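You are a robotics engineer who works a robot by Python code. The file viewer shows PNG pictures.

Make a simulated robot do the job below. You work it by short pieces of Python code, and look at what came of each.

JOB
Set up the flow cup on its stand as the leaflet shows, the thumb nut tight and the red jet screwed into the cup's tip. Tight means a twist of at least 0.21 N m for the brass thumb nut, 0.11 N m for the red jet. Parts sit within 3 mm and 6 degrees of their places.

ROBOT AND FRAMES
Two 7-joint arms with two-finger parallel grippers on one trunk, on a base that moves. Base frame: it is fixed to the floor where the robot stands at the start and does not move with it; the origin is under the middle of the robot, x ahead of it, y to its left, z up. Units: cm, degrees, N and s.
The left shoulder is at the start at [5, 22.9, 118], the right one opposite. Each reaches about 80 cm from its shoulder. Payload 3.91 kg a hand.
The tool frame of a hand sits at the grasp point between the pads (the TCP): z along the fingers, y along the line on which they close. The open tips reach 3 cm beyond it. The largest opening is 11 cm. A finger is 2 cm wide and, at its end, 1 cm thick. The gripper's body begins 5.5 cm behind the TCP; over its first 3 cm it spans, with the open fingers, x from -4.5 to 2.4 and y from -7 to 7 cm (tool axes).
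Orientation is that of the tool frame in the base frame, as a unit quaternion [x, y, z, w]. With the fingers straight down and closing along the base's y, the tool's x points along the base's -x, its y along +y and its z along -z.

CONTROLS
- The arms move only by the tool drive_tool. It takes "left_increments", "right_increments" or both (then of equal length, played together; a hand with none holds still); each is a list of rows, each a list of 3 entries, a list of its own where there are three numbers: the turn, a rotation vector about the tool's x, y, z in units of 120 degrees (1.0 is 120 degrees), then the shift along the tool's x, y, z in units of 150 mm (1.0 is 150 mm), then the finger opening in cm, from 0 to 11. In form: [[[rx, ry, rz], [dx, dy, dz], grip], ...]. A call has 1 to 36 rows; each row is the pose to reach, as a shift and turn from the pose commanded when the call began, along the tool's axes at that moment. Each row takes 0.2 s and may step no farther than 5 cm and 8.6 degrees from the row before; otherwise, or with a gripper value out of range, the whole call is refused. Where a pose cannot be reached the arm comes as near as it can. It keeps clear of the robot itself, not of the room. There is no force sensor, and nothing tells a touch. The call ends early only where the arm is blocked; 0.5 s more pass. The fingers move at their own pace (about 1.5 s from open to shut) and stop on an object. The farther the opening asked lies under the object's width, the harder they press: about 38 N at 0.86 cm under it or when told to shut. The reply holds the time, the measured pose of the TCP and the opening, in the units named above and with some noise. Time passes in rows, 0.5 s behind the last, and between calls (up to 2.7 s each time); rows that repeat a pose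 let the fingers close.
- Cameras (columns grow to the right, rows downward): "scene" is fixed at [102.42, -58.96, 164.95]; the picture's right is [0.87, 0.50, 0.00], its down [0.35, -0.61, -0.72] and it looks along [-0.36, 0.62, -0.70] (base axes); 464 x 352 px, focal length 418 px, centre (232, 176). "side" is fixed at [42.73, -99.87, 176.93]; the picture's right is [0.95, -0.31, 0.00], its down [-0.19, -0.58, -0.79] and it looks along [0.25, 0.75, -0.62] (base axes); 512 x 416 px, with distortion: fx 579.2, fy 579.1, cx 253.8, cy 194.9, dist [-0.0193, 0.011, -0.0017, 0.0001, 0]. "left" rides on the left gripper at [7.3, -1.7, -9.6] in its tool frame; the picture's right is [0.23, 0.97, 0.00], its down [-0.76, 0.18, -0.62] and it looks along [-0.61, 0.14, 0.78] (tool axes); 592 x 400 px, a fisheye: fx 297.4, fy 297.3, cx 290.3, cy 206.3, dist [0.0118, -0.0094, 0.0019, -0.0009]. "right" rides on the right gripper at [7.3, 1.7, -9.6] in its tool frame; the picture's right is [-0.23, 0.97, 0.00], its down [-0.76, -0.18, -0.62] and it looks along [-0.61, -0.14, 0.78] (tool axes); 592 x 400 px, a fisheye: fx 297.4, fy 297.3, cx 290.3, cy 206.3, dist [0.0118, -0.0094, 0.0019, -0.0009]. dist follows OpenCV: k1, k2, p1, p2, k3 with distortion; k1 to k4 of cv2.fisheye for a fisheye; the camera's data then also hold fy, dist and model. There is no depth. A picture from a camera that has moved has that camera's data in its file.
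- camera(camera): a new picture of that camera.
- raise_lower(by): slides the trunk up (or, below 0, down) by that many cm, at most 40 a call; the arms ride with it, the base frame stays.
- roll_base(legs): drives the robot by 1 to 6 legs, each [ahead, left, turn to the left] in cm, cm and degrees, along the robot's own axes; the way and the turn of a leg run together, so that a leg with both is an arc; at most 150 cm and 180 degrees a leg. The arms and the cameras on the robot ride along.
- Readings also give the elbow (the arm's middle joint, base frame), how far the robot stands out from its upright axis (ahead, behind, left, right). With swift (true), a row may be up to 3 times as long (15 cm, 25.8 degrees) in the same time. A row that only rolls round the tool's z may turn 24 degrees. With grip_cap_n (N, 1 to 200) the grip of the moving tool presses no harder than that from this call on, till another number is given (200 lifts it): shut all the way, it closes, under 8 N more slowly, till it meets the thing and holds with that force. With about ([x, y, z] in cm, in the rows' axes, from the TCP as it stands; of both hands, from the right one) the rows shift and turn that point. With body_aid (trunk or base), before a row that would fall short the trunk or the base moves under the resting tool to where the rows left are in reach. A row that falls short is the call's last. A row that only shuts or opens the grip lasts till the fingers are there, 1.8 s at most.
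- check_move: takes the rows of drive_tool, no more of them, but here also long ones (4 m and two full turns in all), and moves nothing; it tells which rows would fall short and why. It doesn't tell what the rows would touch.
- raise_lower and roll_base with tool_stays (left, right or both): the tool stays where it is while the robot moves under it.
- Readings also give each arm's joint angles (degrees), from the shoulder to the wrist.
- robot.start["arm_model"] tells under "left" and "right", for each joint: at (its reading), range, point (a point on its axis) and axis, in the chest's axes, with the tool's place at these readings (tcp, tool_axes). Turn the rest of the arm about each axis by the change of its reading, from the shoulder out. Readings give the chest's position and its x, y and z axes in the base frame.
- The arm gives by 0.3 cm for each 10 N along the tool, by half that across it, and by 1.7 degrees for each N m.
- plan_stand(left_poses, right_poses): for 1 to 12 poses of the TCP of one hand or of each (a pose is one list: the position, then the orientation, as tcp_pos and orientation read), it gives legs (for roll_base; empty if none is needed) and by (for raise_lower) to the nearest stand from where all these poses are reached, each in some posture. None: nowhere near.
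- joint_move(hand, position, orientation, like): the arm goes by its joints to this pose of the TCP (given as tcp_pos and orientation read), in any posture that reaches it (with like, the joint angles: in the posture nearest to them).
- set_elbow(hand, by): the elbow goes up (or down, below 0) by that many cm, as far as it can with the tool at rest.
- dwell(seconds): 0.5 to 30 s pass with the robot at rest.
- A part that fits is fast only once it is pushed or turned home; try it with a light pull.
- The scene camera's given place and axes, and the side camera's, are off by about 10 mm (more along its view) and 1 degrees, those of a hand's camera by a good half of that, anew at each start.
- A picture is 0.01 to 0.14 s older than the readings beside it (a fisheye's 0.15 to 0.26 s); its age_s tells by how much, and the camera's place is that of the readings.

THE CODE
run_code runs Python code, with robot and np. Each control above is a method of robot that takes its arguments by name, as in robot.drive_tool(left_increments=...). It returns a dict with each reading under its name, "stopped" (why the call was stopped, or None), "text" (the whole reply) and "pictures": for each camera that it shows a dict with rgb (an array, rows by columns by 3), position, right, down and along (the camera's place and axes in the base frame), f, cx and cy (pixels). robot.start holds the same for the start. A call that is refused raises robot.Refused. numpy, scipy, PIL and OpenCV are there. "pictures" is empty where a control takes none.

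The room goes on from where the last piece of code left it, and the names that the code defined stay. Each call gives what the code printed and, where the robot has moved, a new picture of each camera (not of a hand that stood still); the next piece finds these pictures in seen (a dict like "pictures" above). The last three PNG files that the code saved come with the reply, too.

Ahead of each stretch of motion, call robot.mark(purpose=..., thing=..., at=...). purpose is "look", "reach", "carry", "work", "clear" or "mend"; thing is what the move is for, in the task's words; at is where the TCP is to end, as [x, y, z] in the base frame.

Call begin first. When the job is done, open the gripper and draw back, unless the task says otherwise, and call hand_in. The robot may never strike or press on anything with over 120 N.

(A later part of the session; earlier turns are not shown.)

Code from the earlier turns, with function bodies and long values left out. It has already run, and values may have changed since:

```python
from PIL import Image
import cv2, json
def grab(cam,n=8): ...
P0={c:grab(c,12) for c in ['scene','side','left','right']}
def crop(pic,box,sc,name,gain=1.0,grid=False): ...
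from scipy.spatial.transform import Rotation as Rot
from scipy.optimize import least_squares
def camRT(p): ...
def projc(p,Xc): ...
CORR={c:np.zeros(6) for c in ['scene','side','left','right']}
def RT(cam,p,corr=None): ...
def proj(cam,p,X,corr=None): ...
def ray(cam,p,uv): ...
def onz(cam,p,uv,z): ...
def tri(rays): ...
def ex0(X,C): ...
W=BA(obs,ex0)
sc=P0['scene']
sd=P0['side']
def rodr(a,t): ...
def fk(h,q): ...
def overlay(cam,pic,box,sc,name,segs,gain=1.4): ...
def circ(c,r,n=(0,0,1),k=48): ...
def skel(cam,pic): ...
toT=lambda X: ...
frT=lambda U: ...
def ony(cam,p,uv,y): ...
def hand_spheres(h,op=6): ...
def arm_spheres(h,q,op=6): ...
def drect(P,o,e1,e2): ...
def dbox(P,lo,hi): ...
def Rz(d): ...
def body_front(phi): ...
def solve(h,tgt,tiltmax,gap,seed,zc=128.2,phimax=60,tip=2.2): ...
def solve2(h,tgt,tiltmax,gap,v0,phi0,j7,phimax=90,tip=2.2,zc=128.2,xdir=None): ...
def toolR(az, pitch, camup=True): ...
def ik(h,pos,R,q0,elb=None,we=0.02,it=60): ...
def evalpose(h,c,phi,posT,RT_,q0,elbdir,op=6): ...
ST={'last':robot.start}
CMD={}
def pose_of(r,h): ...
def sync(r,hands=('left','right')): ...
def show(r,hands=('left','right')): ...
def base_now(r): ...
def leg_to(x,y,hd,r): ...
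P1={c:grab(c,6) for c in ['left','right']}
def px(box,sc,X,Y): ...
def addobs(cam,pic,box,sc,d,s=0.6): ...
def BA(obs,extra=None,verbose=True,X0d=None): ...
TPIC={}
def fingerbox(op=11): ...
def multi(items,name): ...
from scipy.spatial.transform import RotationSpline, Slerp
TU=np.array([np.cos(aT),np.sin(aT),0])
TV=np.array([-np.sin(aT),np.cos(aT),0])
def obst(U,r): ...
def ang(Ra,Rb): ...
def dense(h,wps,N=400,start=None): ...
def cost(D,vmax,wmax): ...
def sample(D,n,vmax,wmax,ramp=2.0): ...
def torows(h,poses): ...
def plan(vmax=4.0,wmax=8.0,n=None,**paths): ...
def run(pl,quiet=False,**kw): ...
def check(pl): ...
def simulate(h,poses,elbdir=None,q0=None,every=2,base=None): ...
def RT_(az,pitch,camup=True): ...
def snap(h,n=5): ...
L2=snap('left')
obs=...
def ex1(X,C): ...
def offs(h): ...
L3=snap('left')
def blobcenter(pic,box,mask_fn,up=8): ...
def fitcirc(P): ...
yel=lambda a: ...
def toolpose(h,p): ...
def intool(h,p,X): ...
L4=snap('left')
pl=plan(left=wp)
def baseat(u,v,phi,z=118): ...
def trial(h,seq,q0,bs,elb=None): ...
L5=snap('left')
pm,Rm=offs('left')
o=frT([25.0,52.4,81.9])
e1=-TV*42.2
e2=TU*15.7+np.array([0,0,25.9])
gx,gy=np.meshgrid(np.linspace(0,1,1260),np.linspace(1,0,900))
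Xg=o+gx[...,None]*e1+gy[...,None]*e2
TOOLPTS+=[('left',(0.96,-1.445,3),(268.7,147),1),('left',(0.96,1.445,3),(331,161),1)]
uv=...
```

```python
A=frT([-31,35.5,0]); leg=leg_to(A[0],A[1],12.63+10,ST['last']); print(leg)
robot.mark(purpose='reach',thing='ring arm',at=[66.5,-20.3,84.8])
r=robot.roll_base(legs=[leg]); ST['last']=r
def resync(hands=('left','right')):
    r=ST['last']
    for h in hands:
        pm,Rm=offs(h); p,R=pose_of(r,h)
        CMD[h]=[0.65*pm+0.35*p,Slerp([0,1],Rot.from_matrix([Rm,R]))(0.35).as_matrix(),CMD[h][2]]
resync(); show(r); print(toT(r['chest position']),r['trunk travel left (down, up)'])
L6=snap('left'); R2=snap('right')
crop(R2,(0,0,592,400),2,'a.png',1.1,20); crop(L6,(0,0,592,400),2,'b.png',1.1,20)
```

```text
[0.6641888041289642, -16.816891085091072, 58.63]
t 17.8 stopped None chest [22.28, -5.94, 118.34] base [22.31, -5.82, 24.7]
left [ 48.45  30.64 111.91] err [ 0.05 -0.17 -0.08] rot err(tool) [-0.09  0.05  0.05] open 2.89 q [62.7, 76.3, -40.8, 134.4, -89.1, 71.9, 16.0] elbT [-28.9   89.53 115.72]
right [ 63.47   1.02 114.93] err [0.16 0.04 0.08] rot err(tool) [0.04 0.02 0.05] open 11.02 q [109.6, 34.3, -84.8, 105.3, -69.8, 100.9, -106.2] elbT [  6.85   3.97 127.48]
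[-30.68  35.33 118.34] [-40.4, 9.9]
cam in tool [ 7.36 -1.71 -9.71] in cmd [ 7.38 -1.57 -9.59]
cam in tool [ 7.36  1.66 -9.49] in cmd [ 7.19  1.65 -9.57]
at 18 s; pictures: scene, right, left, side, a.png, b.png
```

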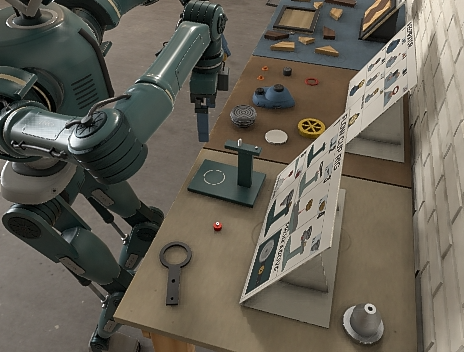

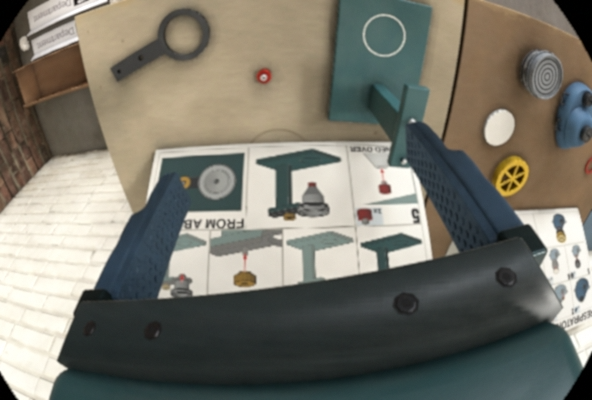

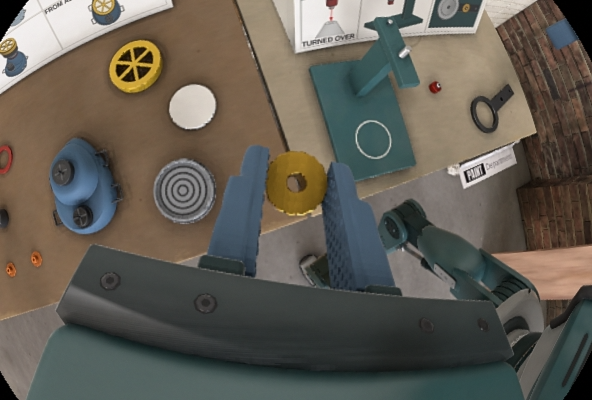

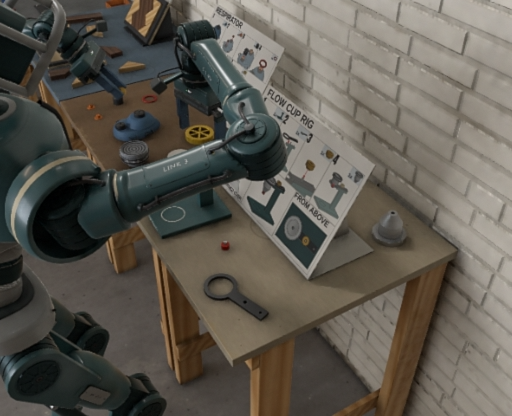

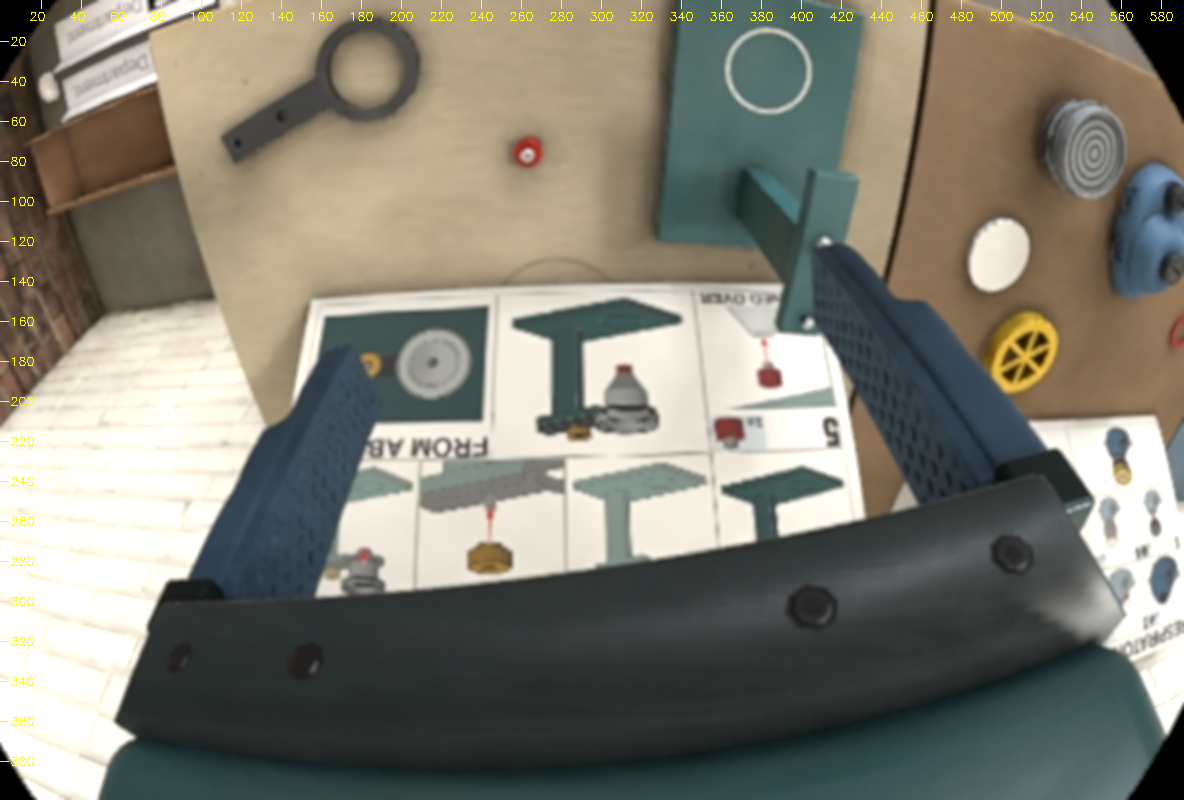

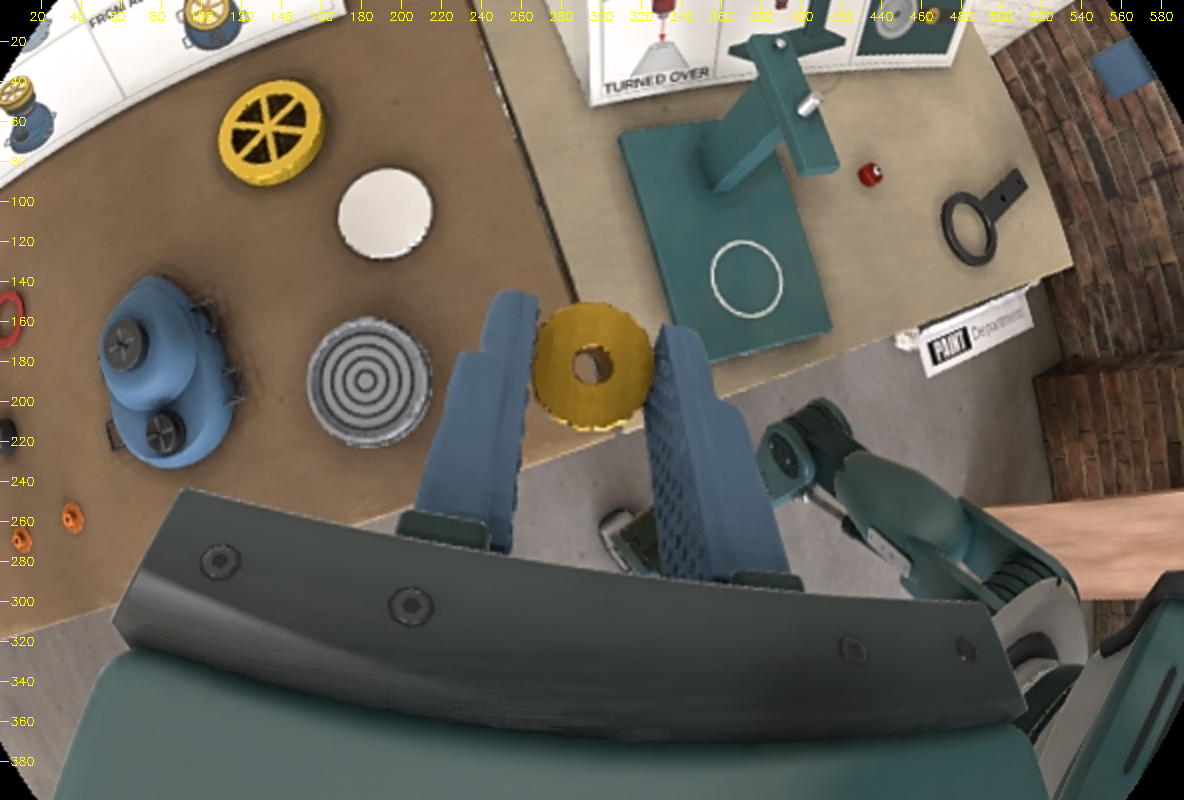

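```python
multi([(L6,(350,5,450,175),7,1.3),(L6,(460,70,545,150),6,1.3)],'a.png')
multi([(R2,(320,0,440,175),6,1.2),(R2,(100,0,215,90),5,1.2)],'b.png')
multi([(R2,(245,58,285,95),14,1.1),(L6,(420,70,450,102),16,1.3)],'c.png')
```

```text
at 18 s; pictures: a.png, b.png, c.png
```

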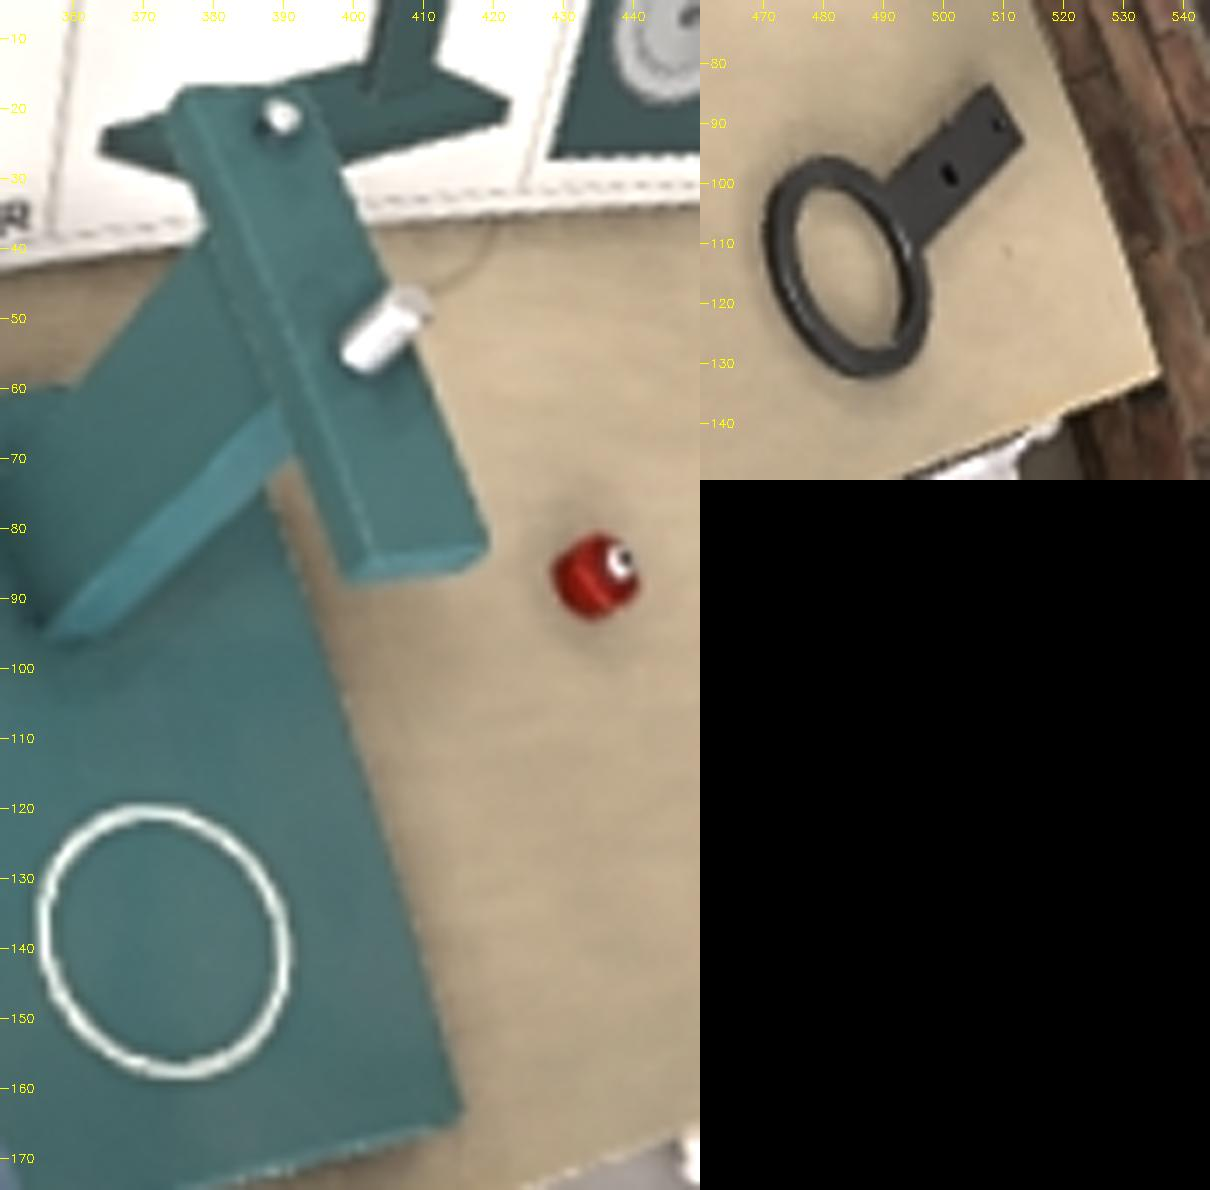

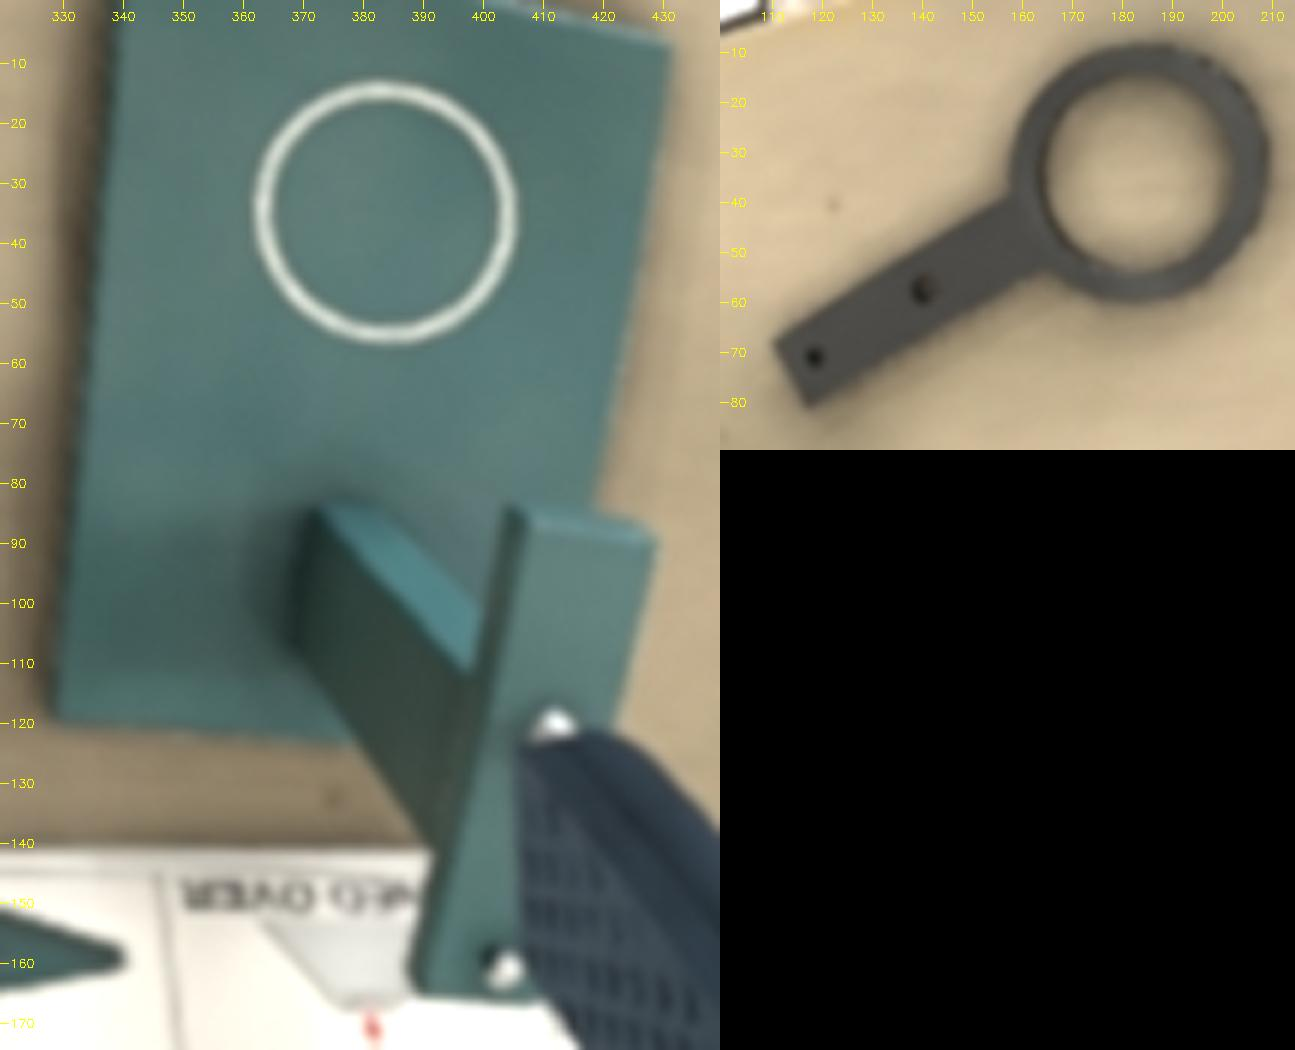

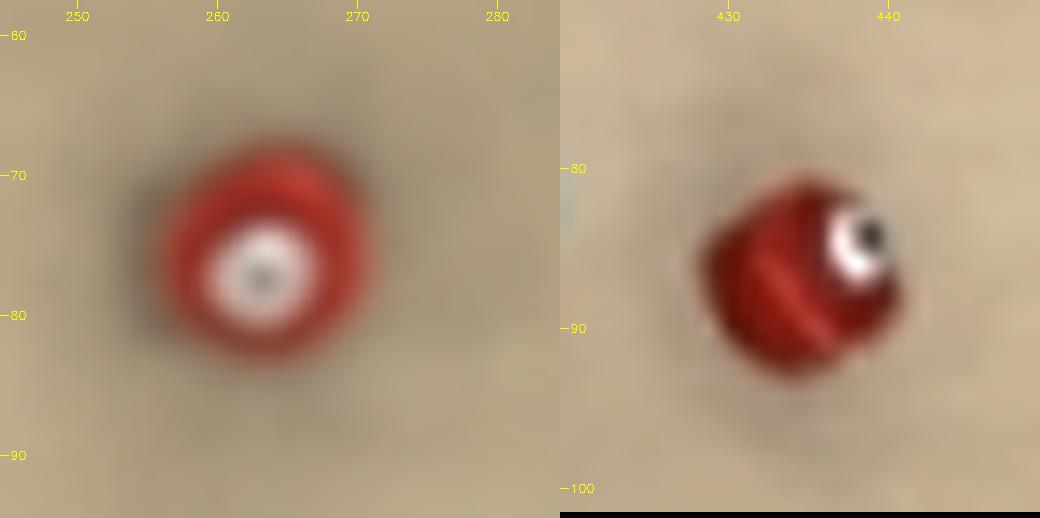

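```python
addobs('left',L6,(350,5),7,dict(stud=(409,304),pin=(286,115),bNL=(464,1112),circ=(165,941)))
addobs('left',L6,(460-700/6,70),6,dict(h1=(949,174),h2=(998,124),tNF=(1160,374)))
obs.append(('left',L6,'jet',(439.0,84.1),0.5)); obs.append(('right',R2,'jet',(263.1,77.4),0.5))
addobs('right',R2,(320,0),6,dict(circ=(386,212),bFL=(673,47),bNR=(57,721),pin=(508,970)))
addobs('right',R2,(100-720/5,0),5,dict(h1=(924,289),h2=(815,357),ring=(1136,174)))
TP0=list(TOOLPTS)
for dl in (0,0.1,0.2,0.3):
    # camera offset that best fits the left fingertips for each pad recess
    pts=[(np.array([x,y+np.sign(y)*dl/2,z]),np.array(uv)) for c,(x,y,z),uv,s_ in TP0 if c=='left']
    f=lambda t:np.concatenate([proj('left',TPIC['left'],X,np.r_[CORR['left'][:3],t])[0]-uv for X,uv in pts])
    so=least_squares(f,CORR['left'][3:]); print(dl,so.x,np.sqrt(np.mean(so.fun**2)))
TOOLPTS[:]=[(c,(x*0.95/0.96,y+np.sign(y)*0.09,z),uv,s_) for c,(x,y,z),uv,s_ in TP0]
BA(obs,ex1,verbose=['nut','lBBF','tNF','h1','h2','ring','jet','cup','stud','pin','circ','bNL'])
for p in (P0['left'],P1['left'],L2,L3,L4,L5,L6,P0['right'],P1['right'],R2): print(p['nz'])
```

```text
0 [-0.52 -0.16  0.15] 0.7404061298011271
0.1 [-0.52 -0.14 -0.  ] 0.48869611321869505
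0.2 [-0.52 -0.12 -0.16] 0.36149455142443565
0.3 [-0.53 -0.09 -0.32] 0.45894751378808485
scene [ 0.36  0.85 -0.07 -0.08  0.34 -0.4 ] +- [0.19 0.22 0.17 0.43 0.38 0.27]
side [-0.05 -0.36 -0.75  0.01  0.18 -1.03] +- [0.2  0.17 0.18 0.43 0.48 0.43]
left [ 0.04  0.26 -0.44 -0.53 -0.14 -0.13] +- [0.12 0.11 0.12 0.03 0.03 0.05]
right [-0.52  0.35  0.13 -0.03 -0.25  0.58] +- [0.17 0.17 0.11 0.05 0.05 0.05]
nut [98.13 18.17 83.22] +- [0.06 0.08 0.22] [('le', [-0.1, 0.4]), ('sc', [-0.2, -0.5]), ('le', [0.1, -0.1]), ('le', [-0.4, -1.8])]
lBBF [91.01 27.8  81.76] +- [0.09 0.09 0.2 ] [('le', [-0.0, 0.0]), ('sc', [-0.2, 0.2])]
tNF [ 60.01 -33.31  81.52] +- [0.11 0.14 0.13] [('sc', [-0.2, 0.4]), ('si', [-0.2, -0.8]), ('ri', [0.2, 0.2]), ('le', [-0.1, -0.5]), ('ri', [-0.4, 0.4]), ('le', [-0.5, 0.3]), ('le', [-0.4, 0.1])]
h1 [ 66.51 -20.29  82.38] +- [0.1  0.11 0.13] [('sc', [0.0, 0.2]), ('si', [0.2, 0.5]), ('ri', [-0.1, -0.5]), ('le', [0.2, 0.1]), ('ri', [0.1, -0.1]), ('le', [0.1, -0.1]), ('le', [-0.1, 0.1]), ('ri', [0.1, 0.1])]
h2 [ 68.78 -24.07  82.41] +- [0.1  0.12 0.13] [('sc', [0.1, 0.0]), ('si', [0.4, 0.3]), ('ri', [-0.1, -0.2]), ('le', [0.1, 0.2]), ('ri', [0.4, -0.1]), ('le', [0.4, -0.3]), ('le', [-0.2, 0.5]), ('ri', [0.1, -0.0])]
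ring [ 62.72 -14.01  82.12] +- [0.09 0.1  0.14] [('sc', [-0.1, -0.4]), ('si', [-0.0, 0.4]), ('ri', [0.1, 0.9]), ('le', [-0.5, 0.5]), ('ri', [0.5, -0.6]), ('le', [0.3, -0.1]), ('ri', [0.1, -0.1])]
jet [67.14 -1.79 83.55] +- [0.09 0.09 0.13] [('sc', [0.1, 0.4]), ('si', [-0.0, 0.4]), ('ri', [-0.2, 0.4]), ('le', [-0.4, 0.8]), ('le', [0.4, -0.2]), ('ri', [0.2, -0.6]), ('le', [0.0, 0.4]), ('ri', [-0.1, 0.0])]
cup [106.9   -9.23  88.8 ] +- [0.19 0.33 0.4 ] [('sc', [0.0, -0.1]), ('si', [0.1, 0.1])]
stud [64.58 14.22 98.49] +- [0.1  0.11 0.13] [('sc', [0.1, 0.1]), ('si', [-0.5, 0.2]), ('le', [0.0, -0.2])]
pin [68.93 14.85 97.26] +- [0.09 0.08 0.11] [('sc', [0.1, 0.1]), ('si', [-0.3, -0.1]), ('le', [-0.0, 0.3]), ('ri', [-0.1, 0.3])]
circ [57.4  12.8  82.88] +- [0.08 0.08 0.13] [('sc', [0.0, 0.1]), ('si', [0.0, 0.5]), ('ri', [-0.6, 0.7]), ('le', [0.6, -0.6]), ('le', [0.2, -0.8]), ('le', [0.3, -0.4]), ('ri', [0.2, 0.1])]
bNL [53.27  5.52 82.87] +- [0.09 0.09 0.14] [('sc', [0.3, -0.0]), ('si', [0.2, -0.3]), ('le', [-0.0, -0.5]), ('le', [0.1, -0.4]), ('le', [0.4, -0.5])]
[ 0.   -0.11  0.05 -0.03 -0.01 -0.01]
[ 0.27  0.19 -0.29  0.03 -0.12 -0.07]
[-0.09 -0.03 -0.02 -0.03  0.06  0.03]
[ 0.03  0.01  0.    0.02 -0.04 -0.01]
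[ 0.02 -0.01 -0.   -0.01 -0.03 -0.  ]
[ 0.03  0.07  0.03  0.04 -0.01 -0.  ]
[-0.07 -0.    0.08  0.03  0.01  0.02]
[-0.07 -0.05  0.03 -0.01  0.04  0.03]
[ 0.18  0.21 -0.03  0.04 -0.05 -0.06]
[-0.18 -0.06  0.02 -0.03  0.06  0.04]
at 18 s; pictures: none, as the robot has not moved
```

```python
def azof(d): return np.degrees(np.arctan2(d[1],d[0]))
aa=azof(W['ring']-W['h2']); print(aa, azof(W['h1']-W['h2']))
Ra=toolR(aa,90); da=Ra[:,0]
g=W['h1']+0.3*da; g[2]=85.0
pl=plan(right=[(g+[-0.5,3,16],Slerp([0,1],Rot.from_matrix([CMD['right'][1],Ra]))(0.7).as_matrix(),7),(g+[0,0,4],Ra,5.5)],left=[(frT([10,61,104]),RT_(-10,50),0)])
print(len(pl['right'])); simulate('right',pl['right'],every=3); simulate('left',pl['left'],every=5)
t=robot.check_move(**{h+'_increments':torows(h,p) for h,p in pl.items()})['text']; print(t)
if 'every row is in reach' in t:
    robot.mark(purpose='reach',thing='ring arm',at=g.tolist())
    r=run(pl); R3=snap('right'); L7=snap('left')
    crop(R3,(180,20,420,260),5,'a.png',1.2,10); crop(L7,(340,20,540,200),6,'b.png',1.2,10)
```

```text
121.05595713299155 121.02733661553351
13
0 [ 11.  32. 115.] [ 110.   36.  -85.  107.  -70.  101. -104.] 0.0 {} [  7.   3. 127.]
3 [ 10.  24. 111.] [109.  53. -88. 118. -72.  99. -89.] 0.0 {} [  3.  -5. 125.]
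6 [ 10.  17. 105.] [104.  67. -94. 126. -80.  94. -75.] 0.0 {} [ -2. -10. 122.]
9 [ 9. 13. 97.] [  95.   76. -101.  128.  -93.   84.  -58.] 0.0 {} [ -5. -13. 119.]
12 [ 9. 12. 89.] [  86.   76. -108.  125. -103.   73.  -45.] 0.0 {'table': 4.8} [ -5. -13. 117.]
0 [  3.  65. 112.] [ 63.  76. -41. 134. -90.  72.  17.] 0.0 {} [-29.  90. 116.]
5 [  6.  63. 108.] [  61.   67.  -47.  135. -107.   75.   31.] 0.0 {} [-24.  89. 113.]
10 [  9.  61. 105.] [  60.   56.  -54.  132. -123.   79.   43.] 0.0 {} [-20.  87. 110.]
12 [ 10.  61. 104.] [  60.   54.  -55.  131. -126.   80.   45.] 0.0 {} [-19.  86. 110.]
every row is in reach
t 21.2 stopped None chest [22.31, -5.99, 118.62] base [22.31, -5.83, 24.8]
right [ 66.45 -20.07  89.25] err [ 0.1  -0.04  0.25] rot err(tool) [-0.14  0.21  0.29] open 5.49 q [81.8, 76.1, -103.0, 124.5, -103.8, 73.8, -45.2] elbT [ -5.31 -13.1  116.97]
left [ 56.34  27.79 104.04] err [-0.02 -0.21  0.04] rot err(tool) [-0.19  0.03  0.24] open 2.89 q [58.7, 54.3, -54.7, 130.9, -126.5, 79.7, 45.0] elbT [-19.46  86.1  109.54]
cam in tool [ 7.28  1.63 -9.42] in cmd [ 7.16  1.71 -9.7 ]
cam in tool [ 7.36 -2.04 -9.53] in cmd [ 7.37 -1.83 -9.57]
at 21 s; pictures: scene, right, left, side, a.png, b.png
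```

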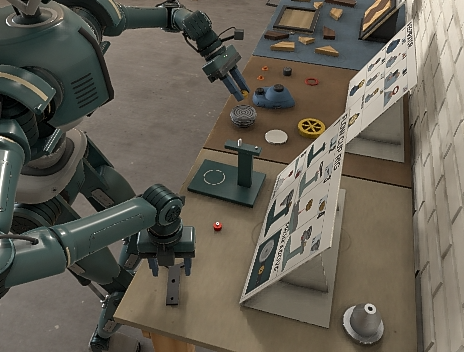

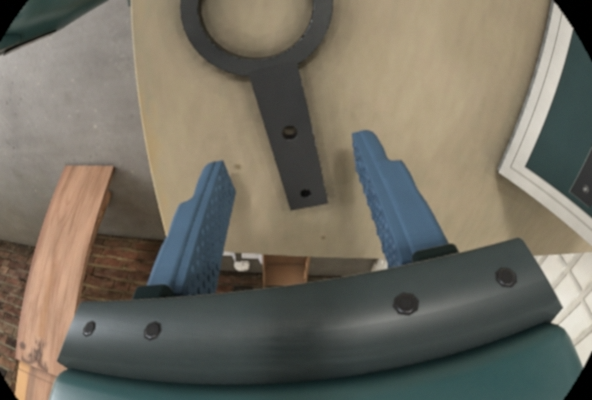

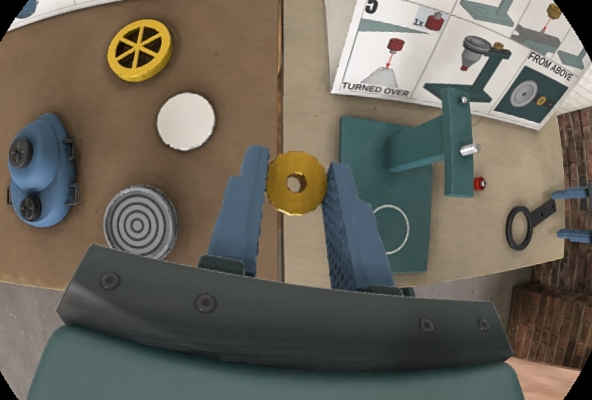

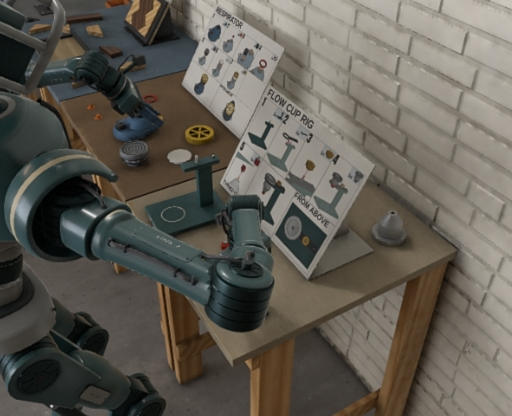

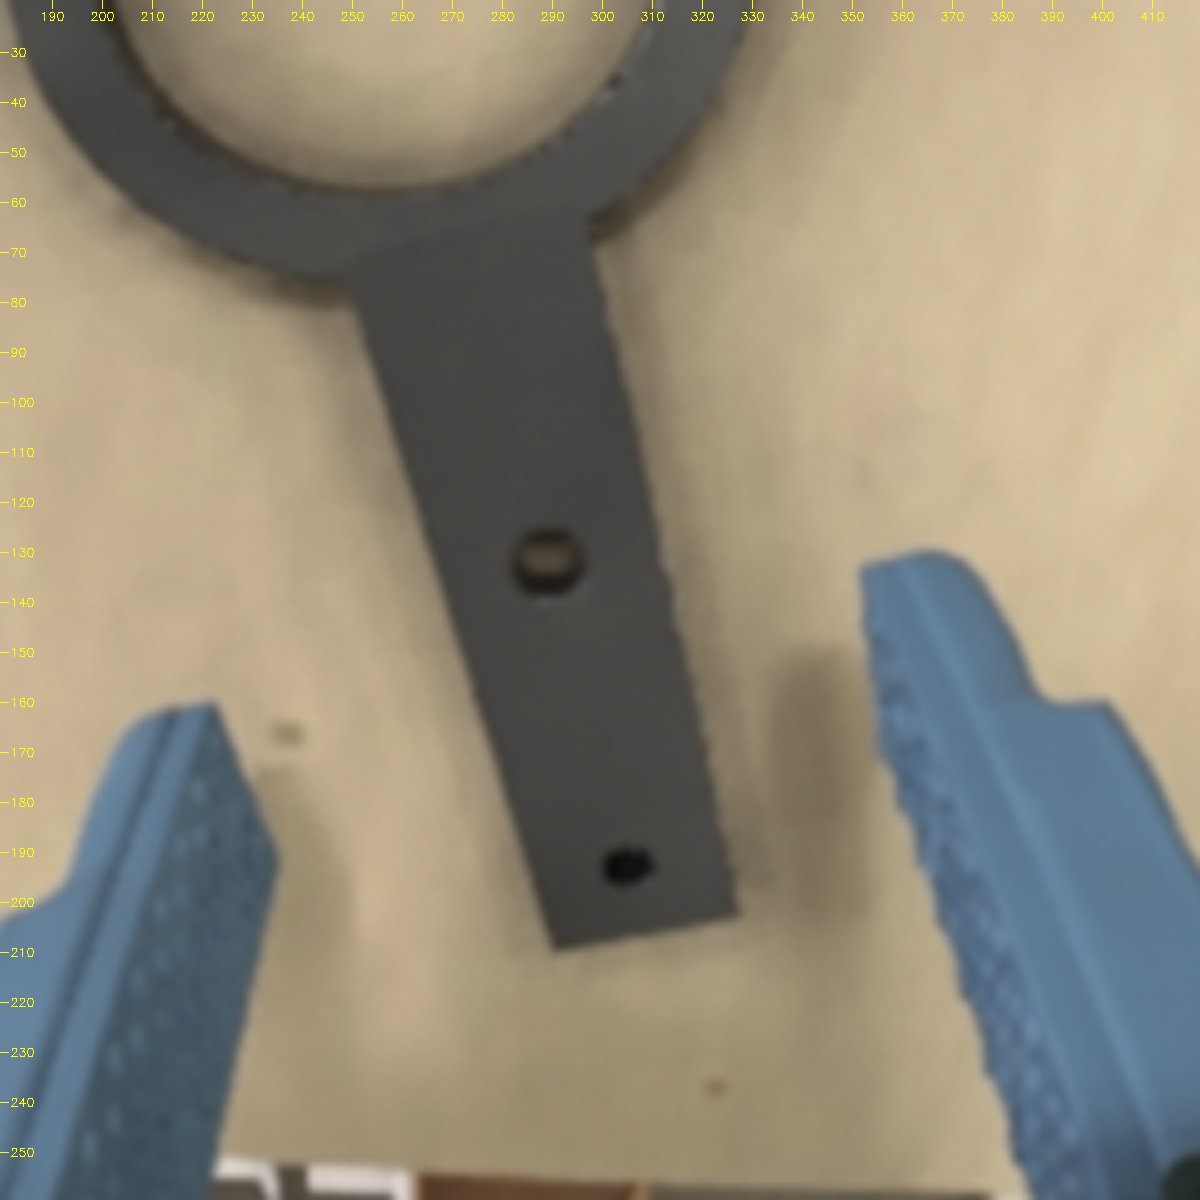

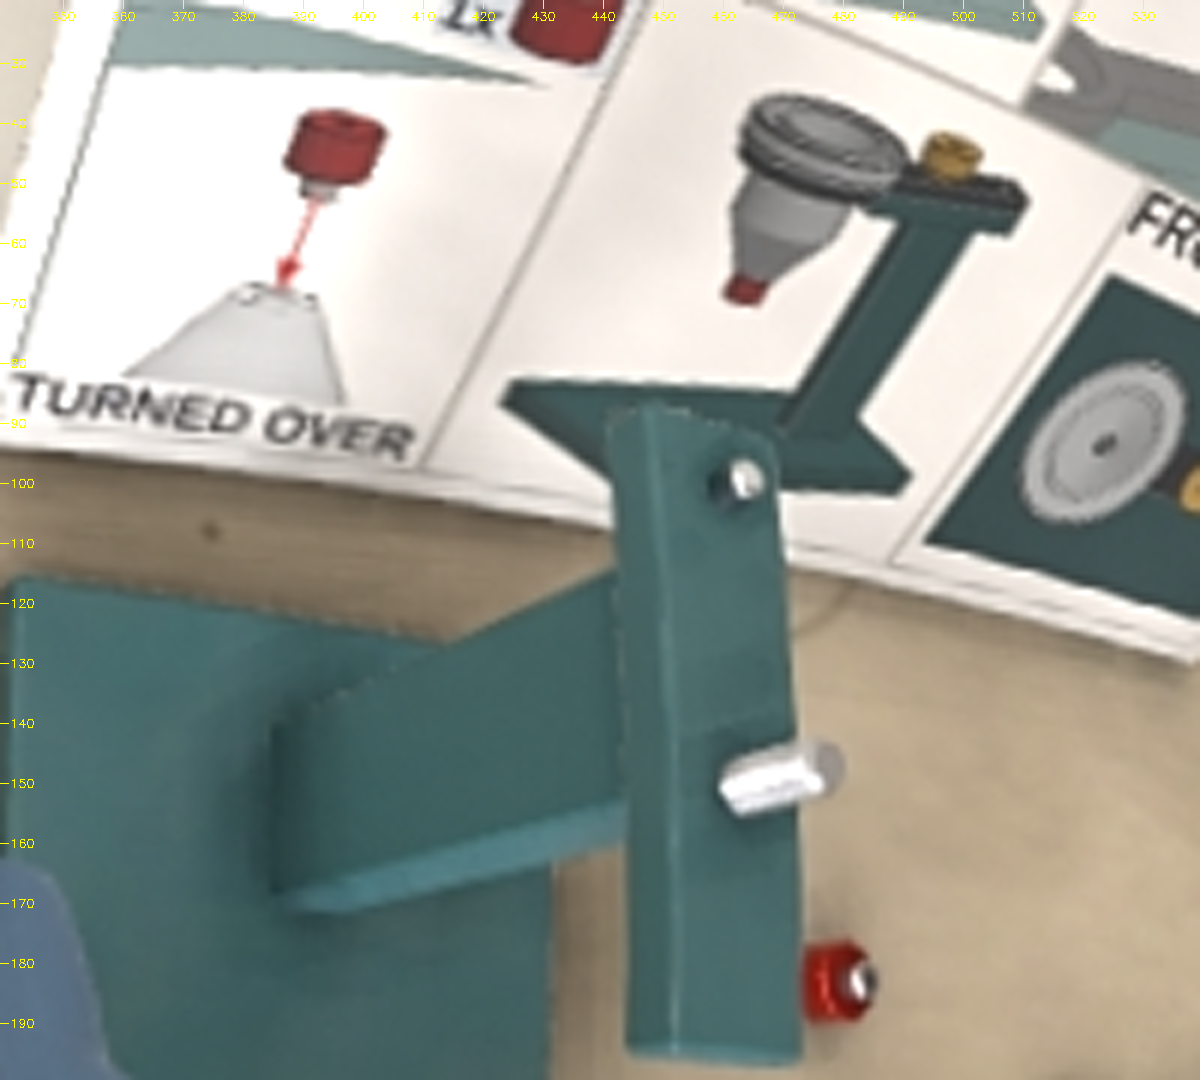

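```python
addobs('right',R3,(180,20),5,dict(h1=(548,562),h2=(627,866),spA=(288,734),spB=(716,1088)),0.5)
addobs('left',L5,(230,20),7,dict(spA=(869,267),spB=(1000,109)),0.5)
addobs('right',R2,(100-720/5,0),5,dict(spA=(833,205)),0.5)
addobs('left',L6,(460-700/6,70),6,dict(spA=(1007,252)),0.5)
addobs('right',P1['right'],(280,10),5,dict(spA=(370,582),spB=(190,691)),0.5)
addobs('left',P1['left'],(150,140),6,dict(spB=(128,543)),0.5)
addobs('side',sd,(130,140),6,dict(spA=(655,1077),spB=(902,1117)),0.5)
addobs('left',L7,(340,20),6,dict(stud=(824,766),pin=(749,478),jet=(867,979),bFR=(14,578),spC=(210,530)),0.6)
addobs('right',R2,(320,0),6,dict(spC=(333,798)),0.5)
addobs('side',sd,(130,140),6,dict(spC=(577,347)),0.7)
addobs('scene',sc,(150,130),6,dict(spC=(712,361)),0.7)
for uv,X in [((215,700),(0.95,-2.84,3)),((280,862),(-0.95,-2.84,3)),((860,567),(0.95,2.84,3))]: TOOLPTS.append(('right',X,px((180,20),5,*uv),0.7))
def ex2(X,C):
    z=lambda n:X[n][2]
    return np.r_[ex1(X,C),np.array([z('spA')-z('spB'),z('spA')-z('spC'),z('spA')-z('tNF')])/0.05]
obs[:]=[o for o in obs if o[2]!='ring' or o[0] in('left','right')]
def ex0(X,C):
    z=lambda n:X[n][2]
    return np.array([z('bNL')-z('circ'),z('bFL')-z('circ'),z('bFR')-z('circ'),z('bNR')-z('circ'),2*(z('h1')-z('h2')),z('tNF')-z('tFF')])/0.1
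BA(obs,ex2,verbose=['spA','spB','spC','h1','h2','jet','stud','pin','circ'])
print(R3['nz'],L7['nz']); print(np.linalg.norm(W['h1']-W['h2']),np.linalg.norm((W['stud']-W['pin'])[:2]))
def onzp(cam,p,uv,z):
    c=CORR[cam].copy(); CORR[cam]=c+p.get('nz',0)
    try: return onz(cam,p,uv,z)
    finally: CORR[cam]=c
def toolposez(h,p):
    Rc,t=RT(h,p,CORR[h]+p.get('nz',0)); Rt0,t0=RT(h,TPIC[h]); R=Rc@Rt0.T; return t-R@t0,R
tp,tR=toolposez('right',R3); print(tp,CMD['right'][0])
for n in('h1','h2','spA'): print(n,(W[n]-tp)@tR)
e=onzp('right',R3,[px((180,20),5,*a) for a in [(552,952),(741,914),(351,278),(591,232),(510,562),(586,562),(601,866),(654,866)]],W['h1'][2]); print((e-tp)@tR,np.linalg.norm(e[::2]-e[1::2],axis=1))
```

```text
scene [ 0.37  0.88 -0.02 -0.1   0.24 -0.1 ] +- [0.19 0.22 0.16 0.42 0.37 0.25]
side [-0.03 -0.34 -0.68 -0.15  0.12 -0.67] +- [0.18 0.17 0.16 0.41 0.45 0.4 ]
left [-0.04  0.29 -0.44 -0.53 -0.16 -0.13] +- [0.11 0.1  0.1  0.03 0.03 0.05]
right [-0.44  0.53  0.18 -0.05 -0.25  0.68] +- [0.16 0.15 0.11 0.05 0.04 0.06]
spA [ 64.07 -23.65  81.67] +- [0.07 0.09 0.11] [('ri', [0.2, 0.1]), ('le', [0.3, 0.3]), ('ri', [-0.0, -0.1]), ('le', [-0.3, 0.1]), ('ri', [-0.0, -0.2]), ('si', [0.2, 0.3])]
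spB [ 71.57 -27.86  81.68] +- [0.1  0.13 0.11] [('ri', [-0.8, -0.8]), ('le', [-50.1, -13.8]), ('ri', [47.1, 22.5]), ('le', [-0.4, 0.1]), ('si', [-0.6, 0.3])]
spC [72.49 17.1  81.66] +- [0.09 0.09 0.11] [('le', [0.4, 0.3]), ('ri', [0.4, 0.3]), ('si', [0.2, 0.1]), ('sc', [-0.0, 0.2])]
h1 [ 66.42 -20.04  82.47] +- [0.06 0.08 0.11] [('sc', [0.0, -0.1]), ('si', [0.1, 0.2]), ('ri', [0.1, -0.5]), ('le', [0.3, 0.1]), ('ri', [0.1, -0.6]), ('le', [0.4, 0.3]), ('le', [-0.2, 0.2]), ('ri', [0.1, -0.1]), ('ri', [0.2, 0.3])]
h2 [ 68.7  -23.82  82.46] +- [0.07 0.1  0.11] [('sc', [0.2, -0.1]), ('si', [0.4, 0.1]), ('ri', [0.0, -0.2]), ('le', [0.2, 0.2]), ('ri', [0.3, -0.5]), ('le', [0.7, 0.1]), ('le', [-0.3, 0.6]), ('ri', [-0.0, -0.1]), ('ri', [0.1, 0.2])]
jet [67.07 -1.64 83.65] +- [0.07 0.07 0.12] [('sc', [-0.0, 0.3]), ('si', [-0.0, 0.4]), ('ri', [-0.1, 0.5]), ('le', [-0.5, 0.7]), ('le', [0.4, -0.1]), ('ri', [0.1, -0.6]), ('le', [0.0, 0.4]), ('ri', [-0.1, -0.0]), ('le', [-0.2, -0.1])]
stud [64.5  14.28 98.57] +- [0.08 0.1  0.11] [('sc', [-0.2, 0.0]), ('si', [-0.7, 0.2]), ('le', [0.4, -0.1]), ('le', [-0.2, -0.3])]
pin [68.91 14.92 97.33] +- [0.07 0.07 0.09] [('sc', [0.0, 0.1]), ('si', [-0.2, -0.1]), ('le', [0.1, -0.1]), ('ri', [-0.1, 0.5]), ('le', [-0.2, 0.4])]
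circ [57.37 12.92 82.94] +- [0.07 0.07 0.12] [('sc', [-0.1, 0.1]), ('si', [0.1, 0.6]), ('ri', [-0.5, 0.7]), ('le', [0.6, -0.6]), ('le', [0.2, -0.6]), ('le', [0.1, -0.4]), ('ri', [0.1, 0.0])]
[-0.02 -0.01  0.01  0.02  0.05  0.06] [-0.01  0.05  0.03  0.03  0.    0.03]
4.4145674170237434 4.4617149868721055
[ 66.38 -20.01  89.05] [ 66.35 -20.03  89.  ]
h1 [-0.07  0.02  6.58]
h2 [-4.49  0.04  6.58]
spA [-1.97 -3.85  7.38]
[[-5.64 -1.23  6.57]
 [-5.59  1.37  6.57]
 [ 3.69 -1.23  6.59]
 [ 3.58  1.31  6.59]
 [ 0.05 -0.41  6.58]
 [-0.15  0.43  6.58]
 [-4.38 -0.29  6.57]
 [-4.54  0.38  6.57]] [2.6  2.53 0.86 0.69]
at 21 s; pictures: none, as the robot has not moved
```

```python
obs[:]=[o for o in obs if not(o[2]=='spB' and (o[1] is L5 or o[1] is P1['right']))]
R=CMD['right'][1]; g=CMD['right'][0]+R@np.array([0.2,0.04,4.12])
pl=plan(right=[(g,None,4.0)],vmax=1.5); pl['right'].append((g,R,0.0))
r=run(pl,grip_cap_n=200); R4=snap('right'); pm,Rm=offs('right'); print(pm-CMD['right'][0])
crop(R4,(180,40,420,280),5,'a.png',1.2,10)
```

```text
t 23.3 stopped None chest [22.23, -6.04, 118.25] base [22.31, -5.83, 24.8]
right [ 66.29 -19.85  84.98] err [ 0.01 -0.01  0.1 ] rot err(tool) [0.06 0.1  0.13] open 2.54 q [81.2, 72.7, -109.7, 121.1, -107.7, 67.6, -43.4] elbT [ -4.1  -12.11 116.14]
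cam in tool [ 7.21  1.85 -9.5 ] in cmd [ 7.18  1.88 -9.61]
[ 0.13  0.21 -0.02]
at 23 s; pictures: scene, right, side, a.png
```

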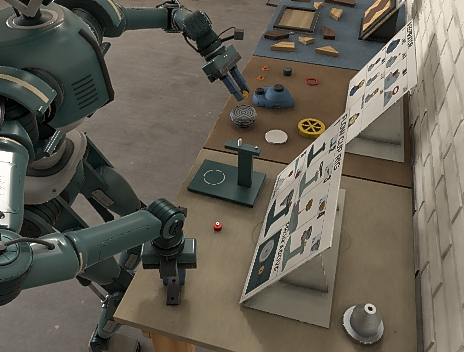

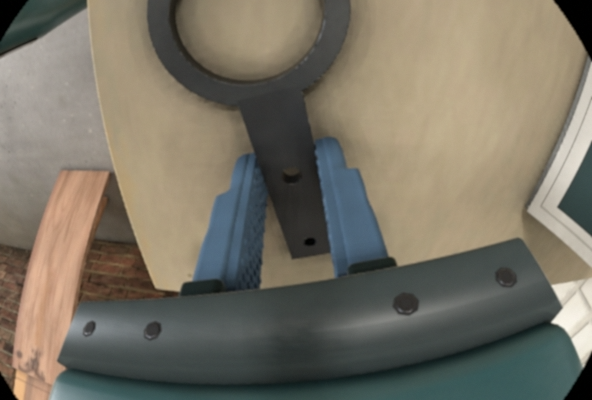

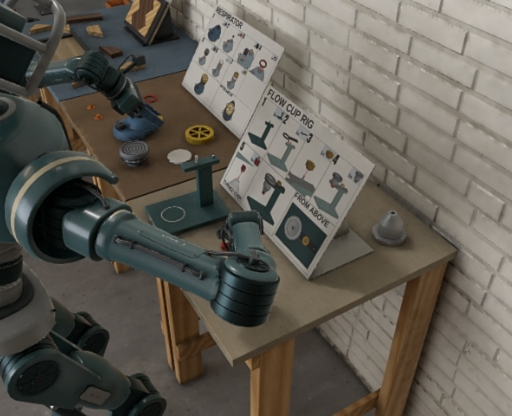

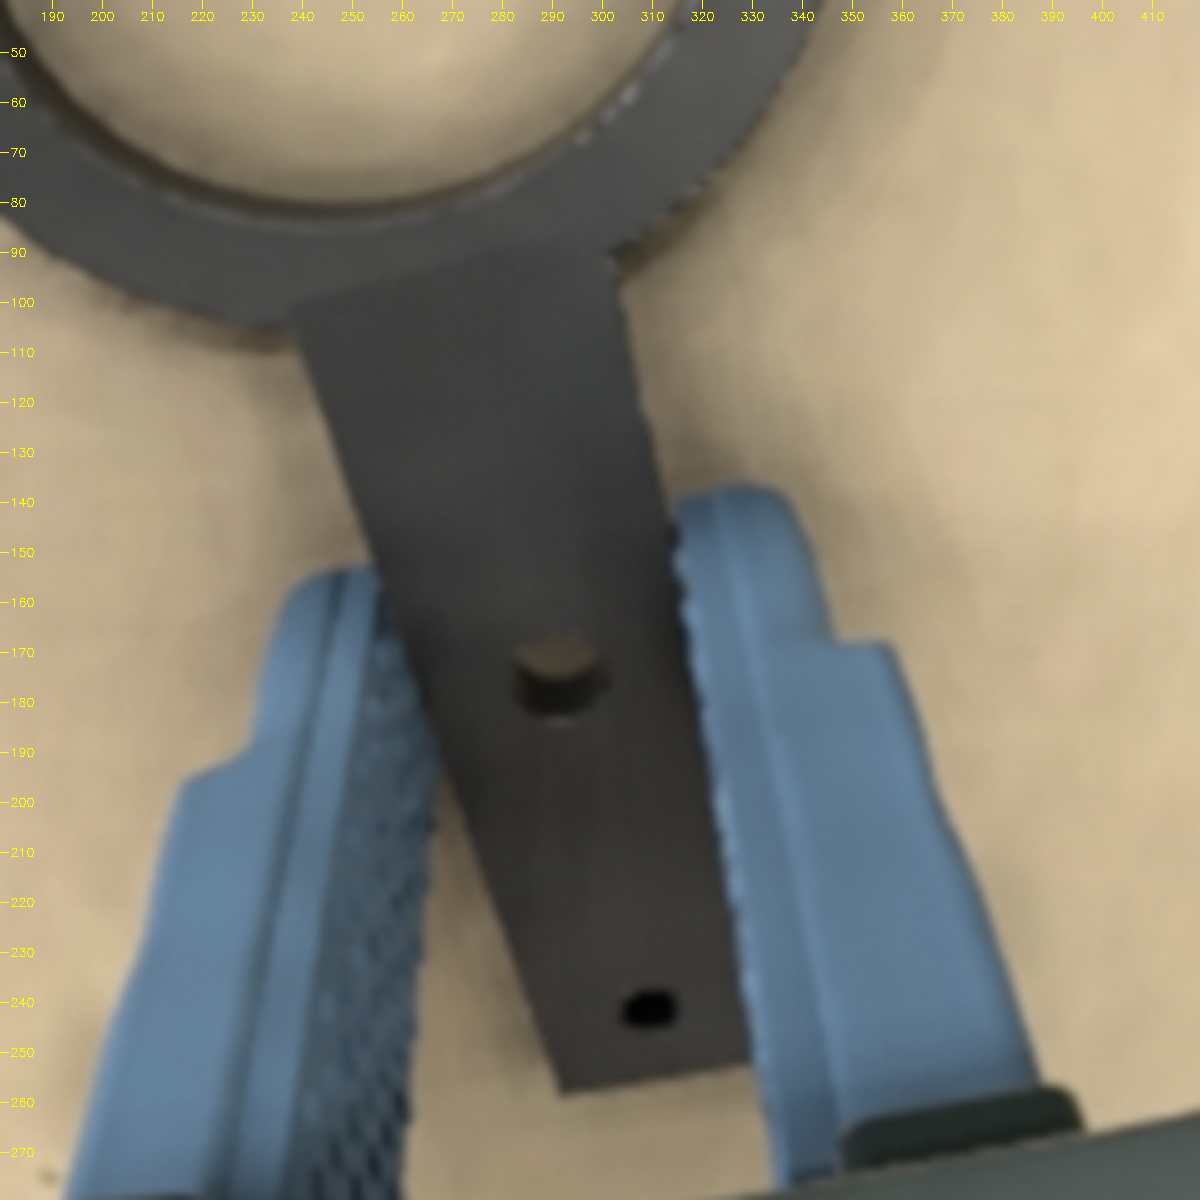

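```python
sa=189.4; Rs=toolR(sa,90); p0=CMD['right'][0]; R0=CMD['right'][1]
above=np.r_[W['stud'][:2],102.5]+0.27*Rs[:,0]
side_=above-3.8*Rs[:,1]
sl=lambda a,b,t:Slerp([0,1],Rot.from_matrix([a,b]))(t).as_matrix()
pl=plan(right=[(p0+[0,0.3,4],sl(R0,Rs,0.03),0),(0.45*p0+0.55*side_+[0,0,7],sl(R0,Rs,0.7),0),(side_,Rs,0)],vmax=3.5,wmax=7)
print(len(pl['right'])); simulate('right',pl['right'],every=2)
robot.mark(purpose='carry',thing='ring arm',at=(above-[0,0,2.5]).tolist())
r=run(pl); R5=snap('right'); L8=snap('left')
crop(R5,(200,60,440,300),5,'a.png',1.2,10); crop(L8,(420,60,570,240),6,'b.png',1.3,10)
```

```text
14
0 [ 9. 12. 86.] [  82.   73. -109.  122. -107.   69.  -44.] 0.0 {'table': 1.5} [ -4. -12. 116.]
2 [ 9. 13. 91.] [  88.   74. -106.  126. -100.   76.  -51.] 0.0 {'table': 6.9} [ -5. -12. 117.]
4 [10. 17. 96.] [  94.   68. -101.  126.  -93.   83.  -59.] 0.0 {} [ -2. -10. 119.]
6 [ 11.  23. 100.] [ 97.  57. -98. 122. -87.  86. -66.] 0.0 {} [  3.  -6. 120.]
8 [ 12.  29. 102.] [ 99.  44. -96. 115. -84.  88. -74.] 0.0 {} [  6.  -1. 122.]
10 [ 13.  35. 102.] [ 98.  32. -94. 105. -83.  88. -82.] 0.0 {'stand': 5.2} [  9.   6. 122.]
12 [ 14.  41. 102.] [ 98.  21. -94.  94. -83.  88. -90.] 0.0 {'stand': 1.0} [ 10.  11. 122.]
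13 [ 14.  42. 102.] [ 97.  19. -94.  92. -83.  89. -92.] 0.0 {'stand': 0.5} [ 10.  12. 122.]
t 26.6 stopped None chest [22.28, -5.93, 118.82] base [22.31, -5.83, 24.8]
right [ 64.92  10.59 102.7 ] err [0.07 0.1  0.2 ] rot err(tool) [-0.1  -0.12 -0.12] open 2.54 q [97.0, 19.1, -93.5, 92.2, -83.6, 88.5, -91.6] elbT [  9.91  12.28 122.37]
cam in tool [ 7.37  1.65 -9.45] in cmd [ 7.31  1.71 -9.64]
cam in tool [ 7.36 -2.04 -9.53] in cmd [ 7.38 -1.82 -9.57]
at 27 s; pictures: scene, right, side, a.png, b.png
```

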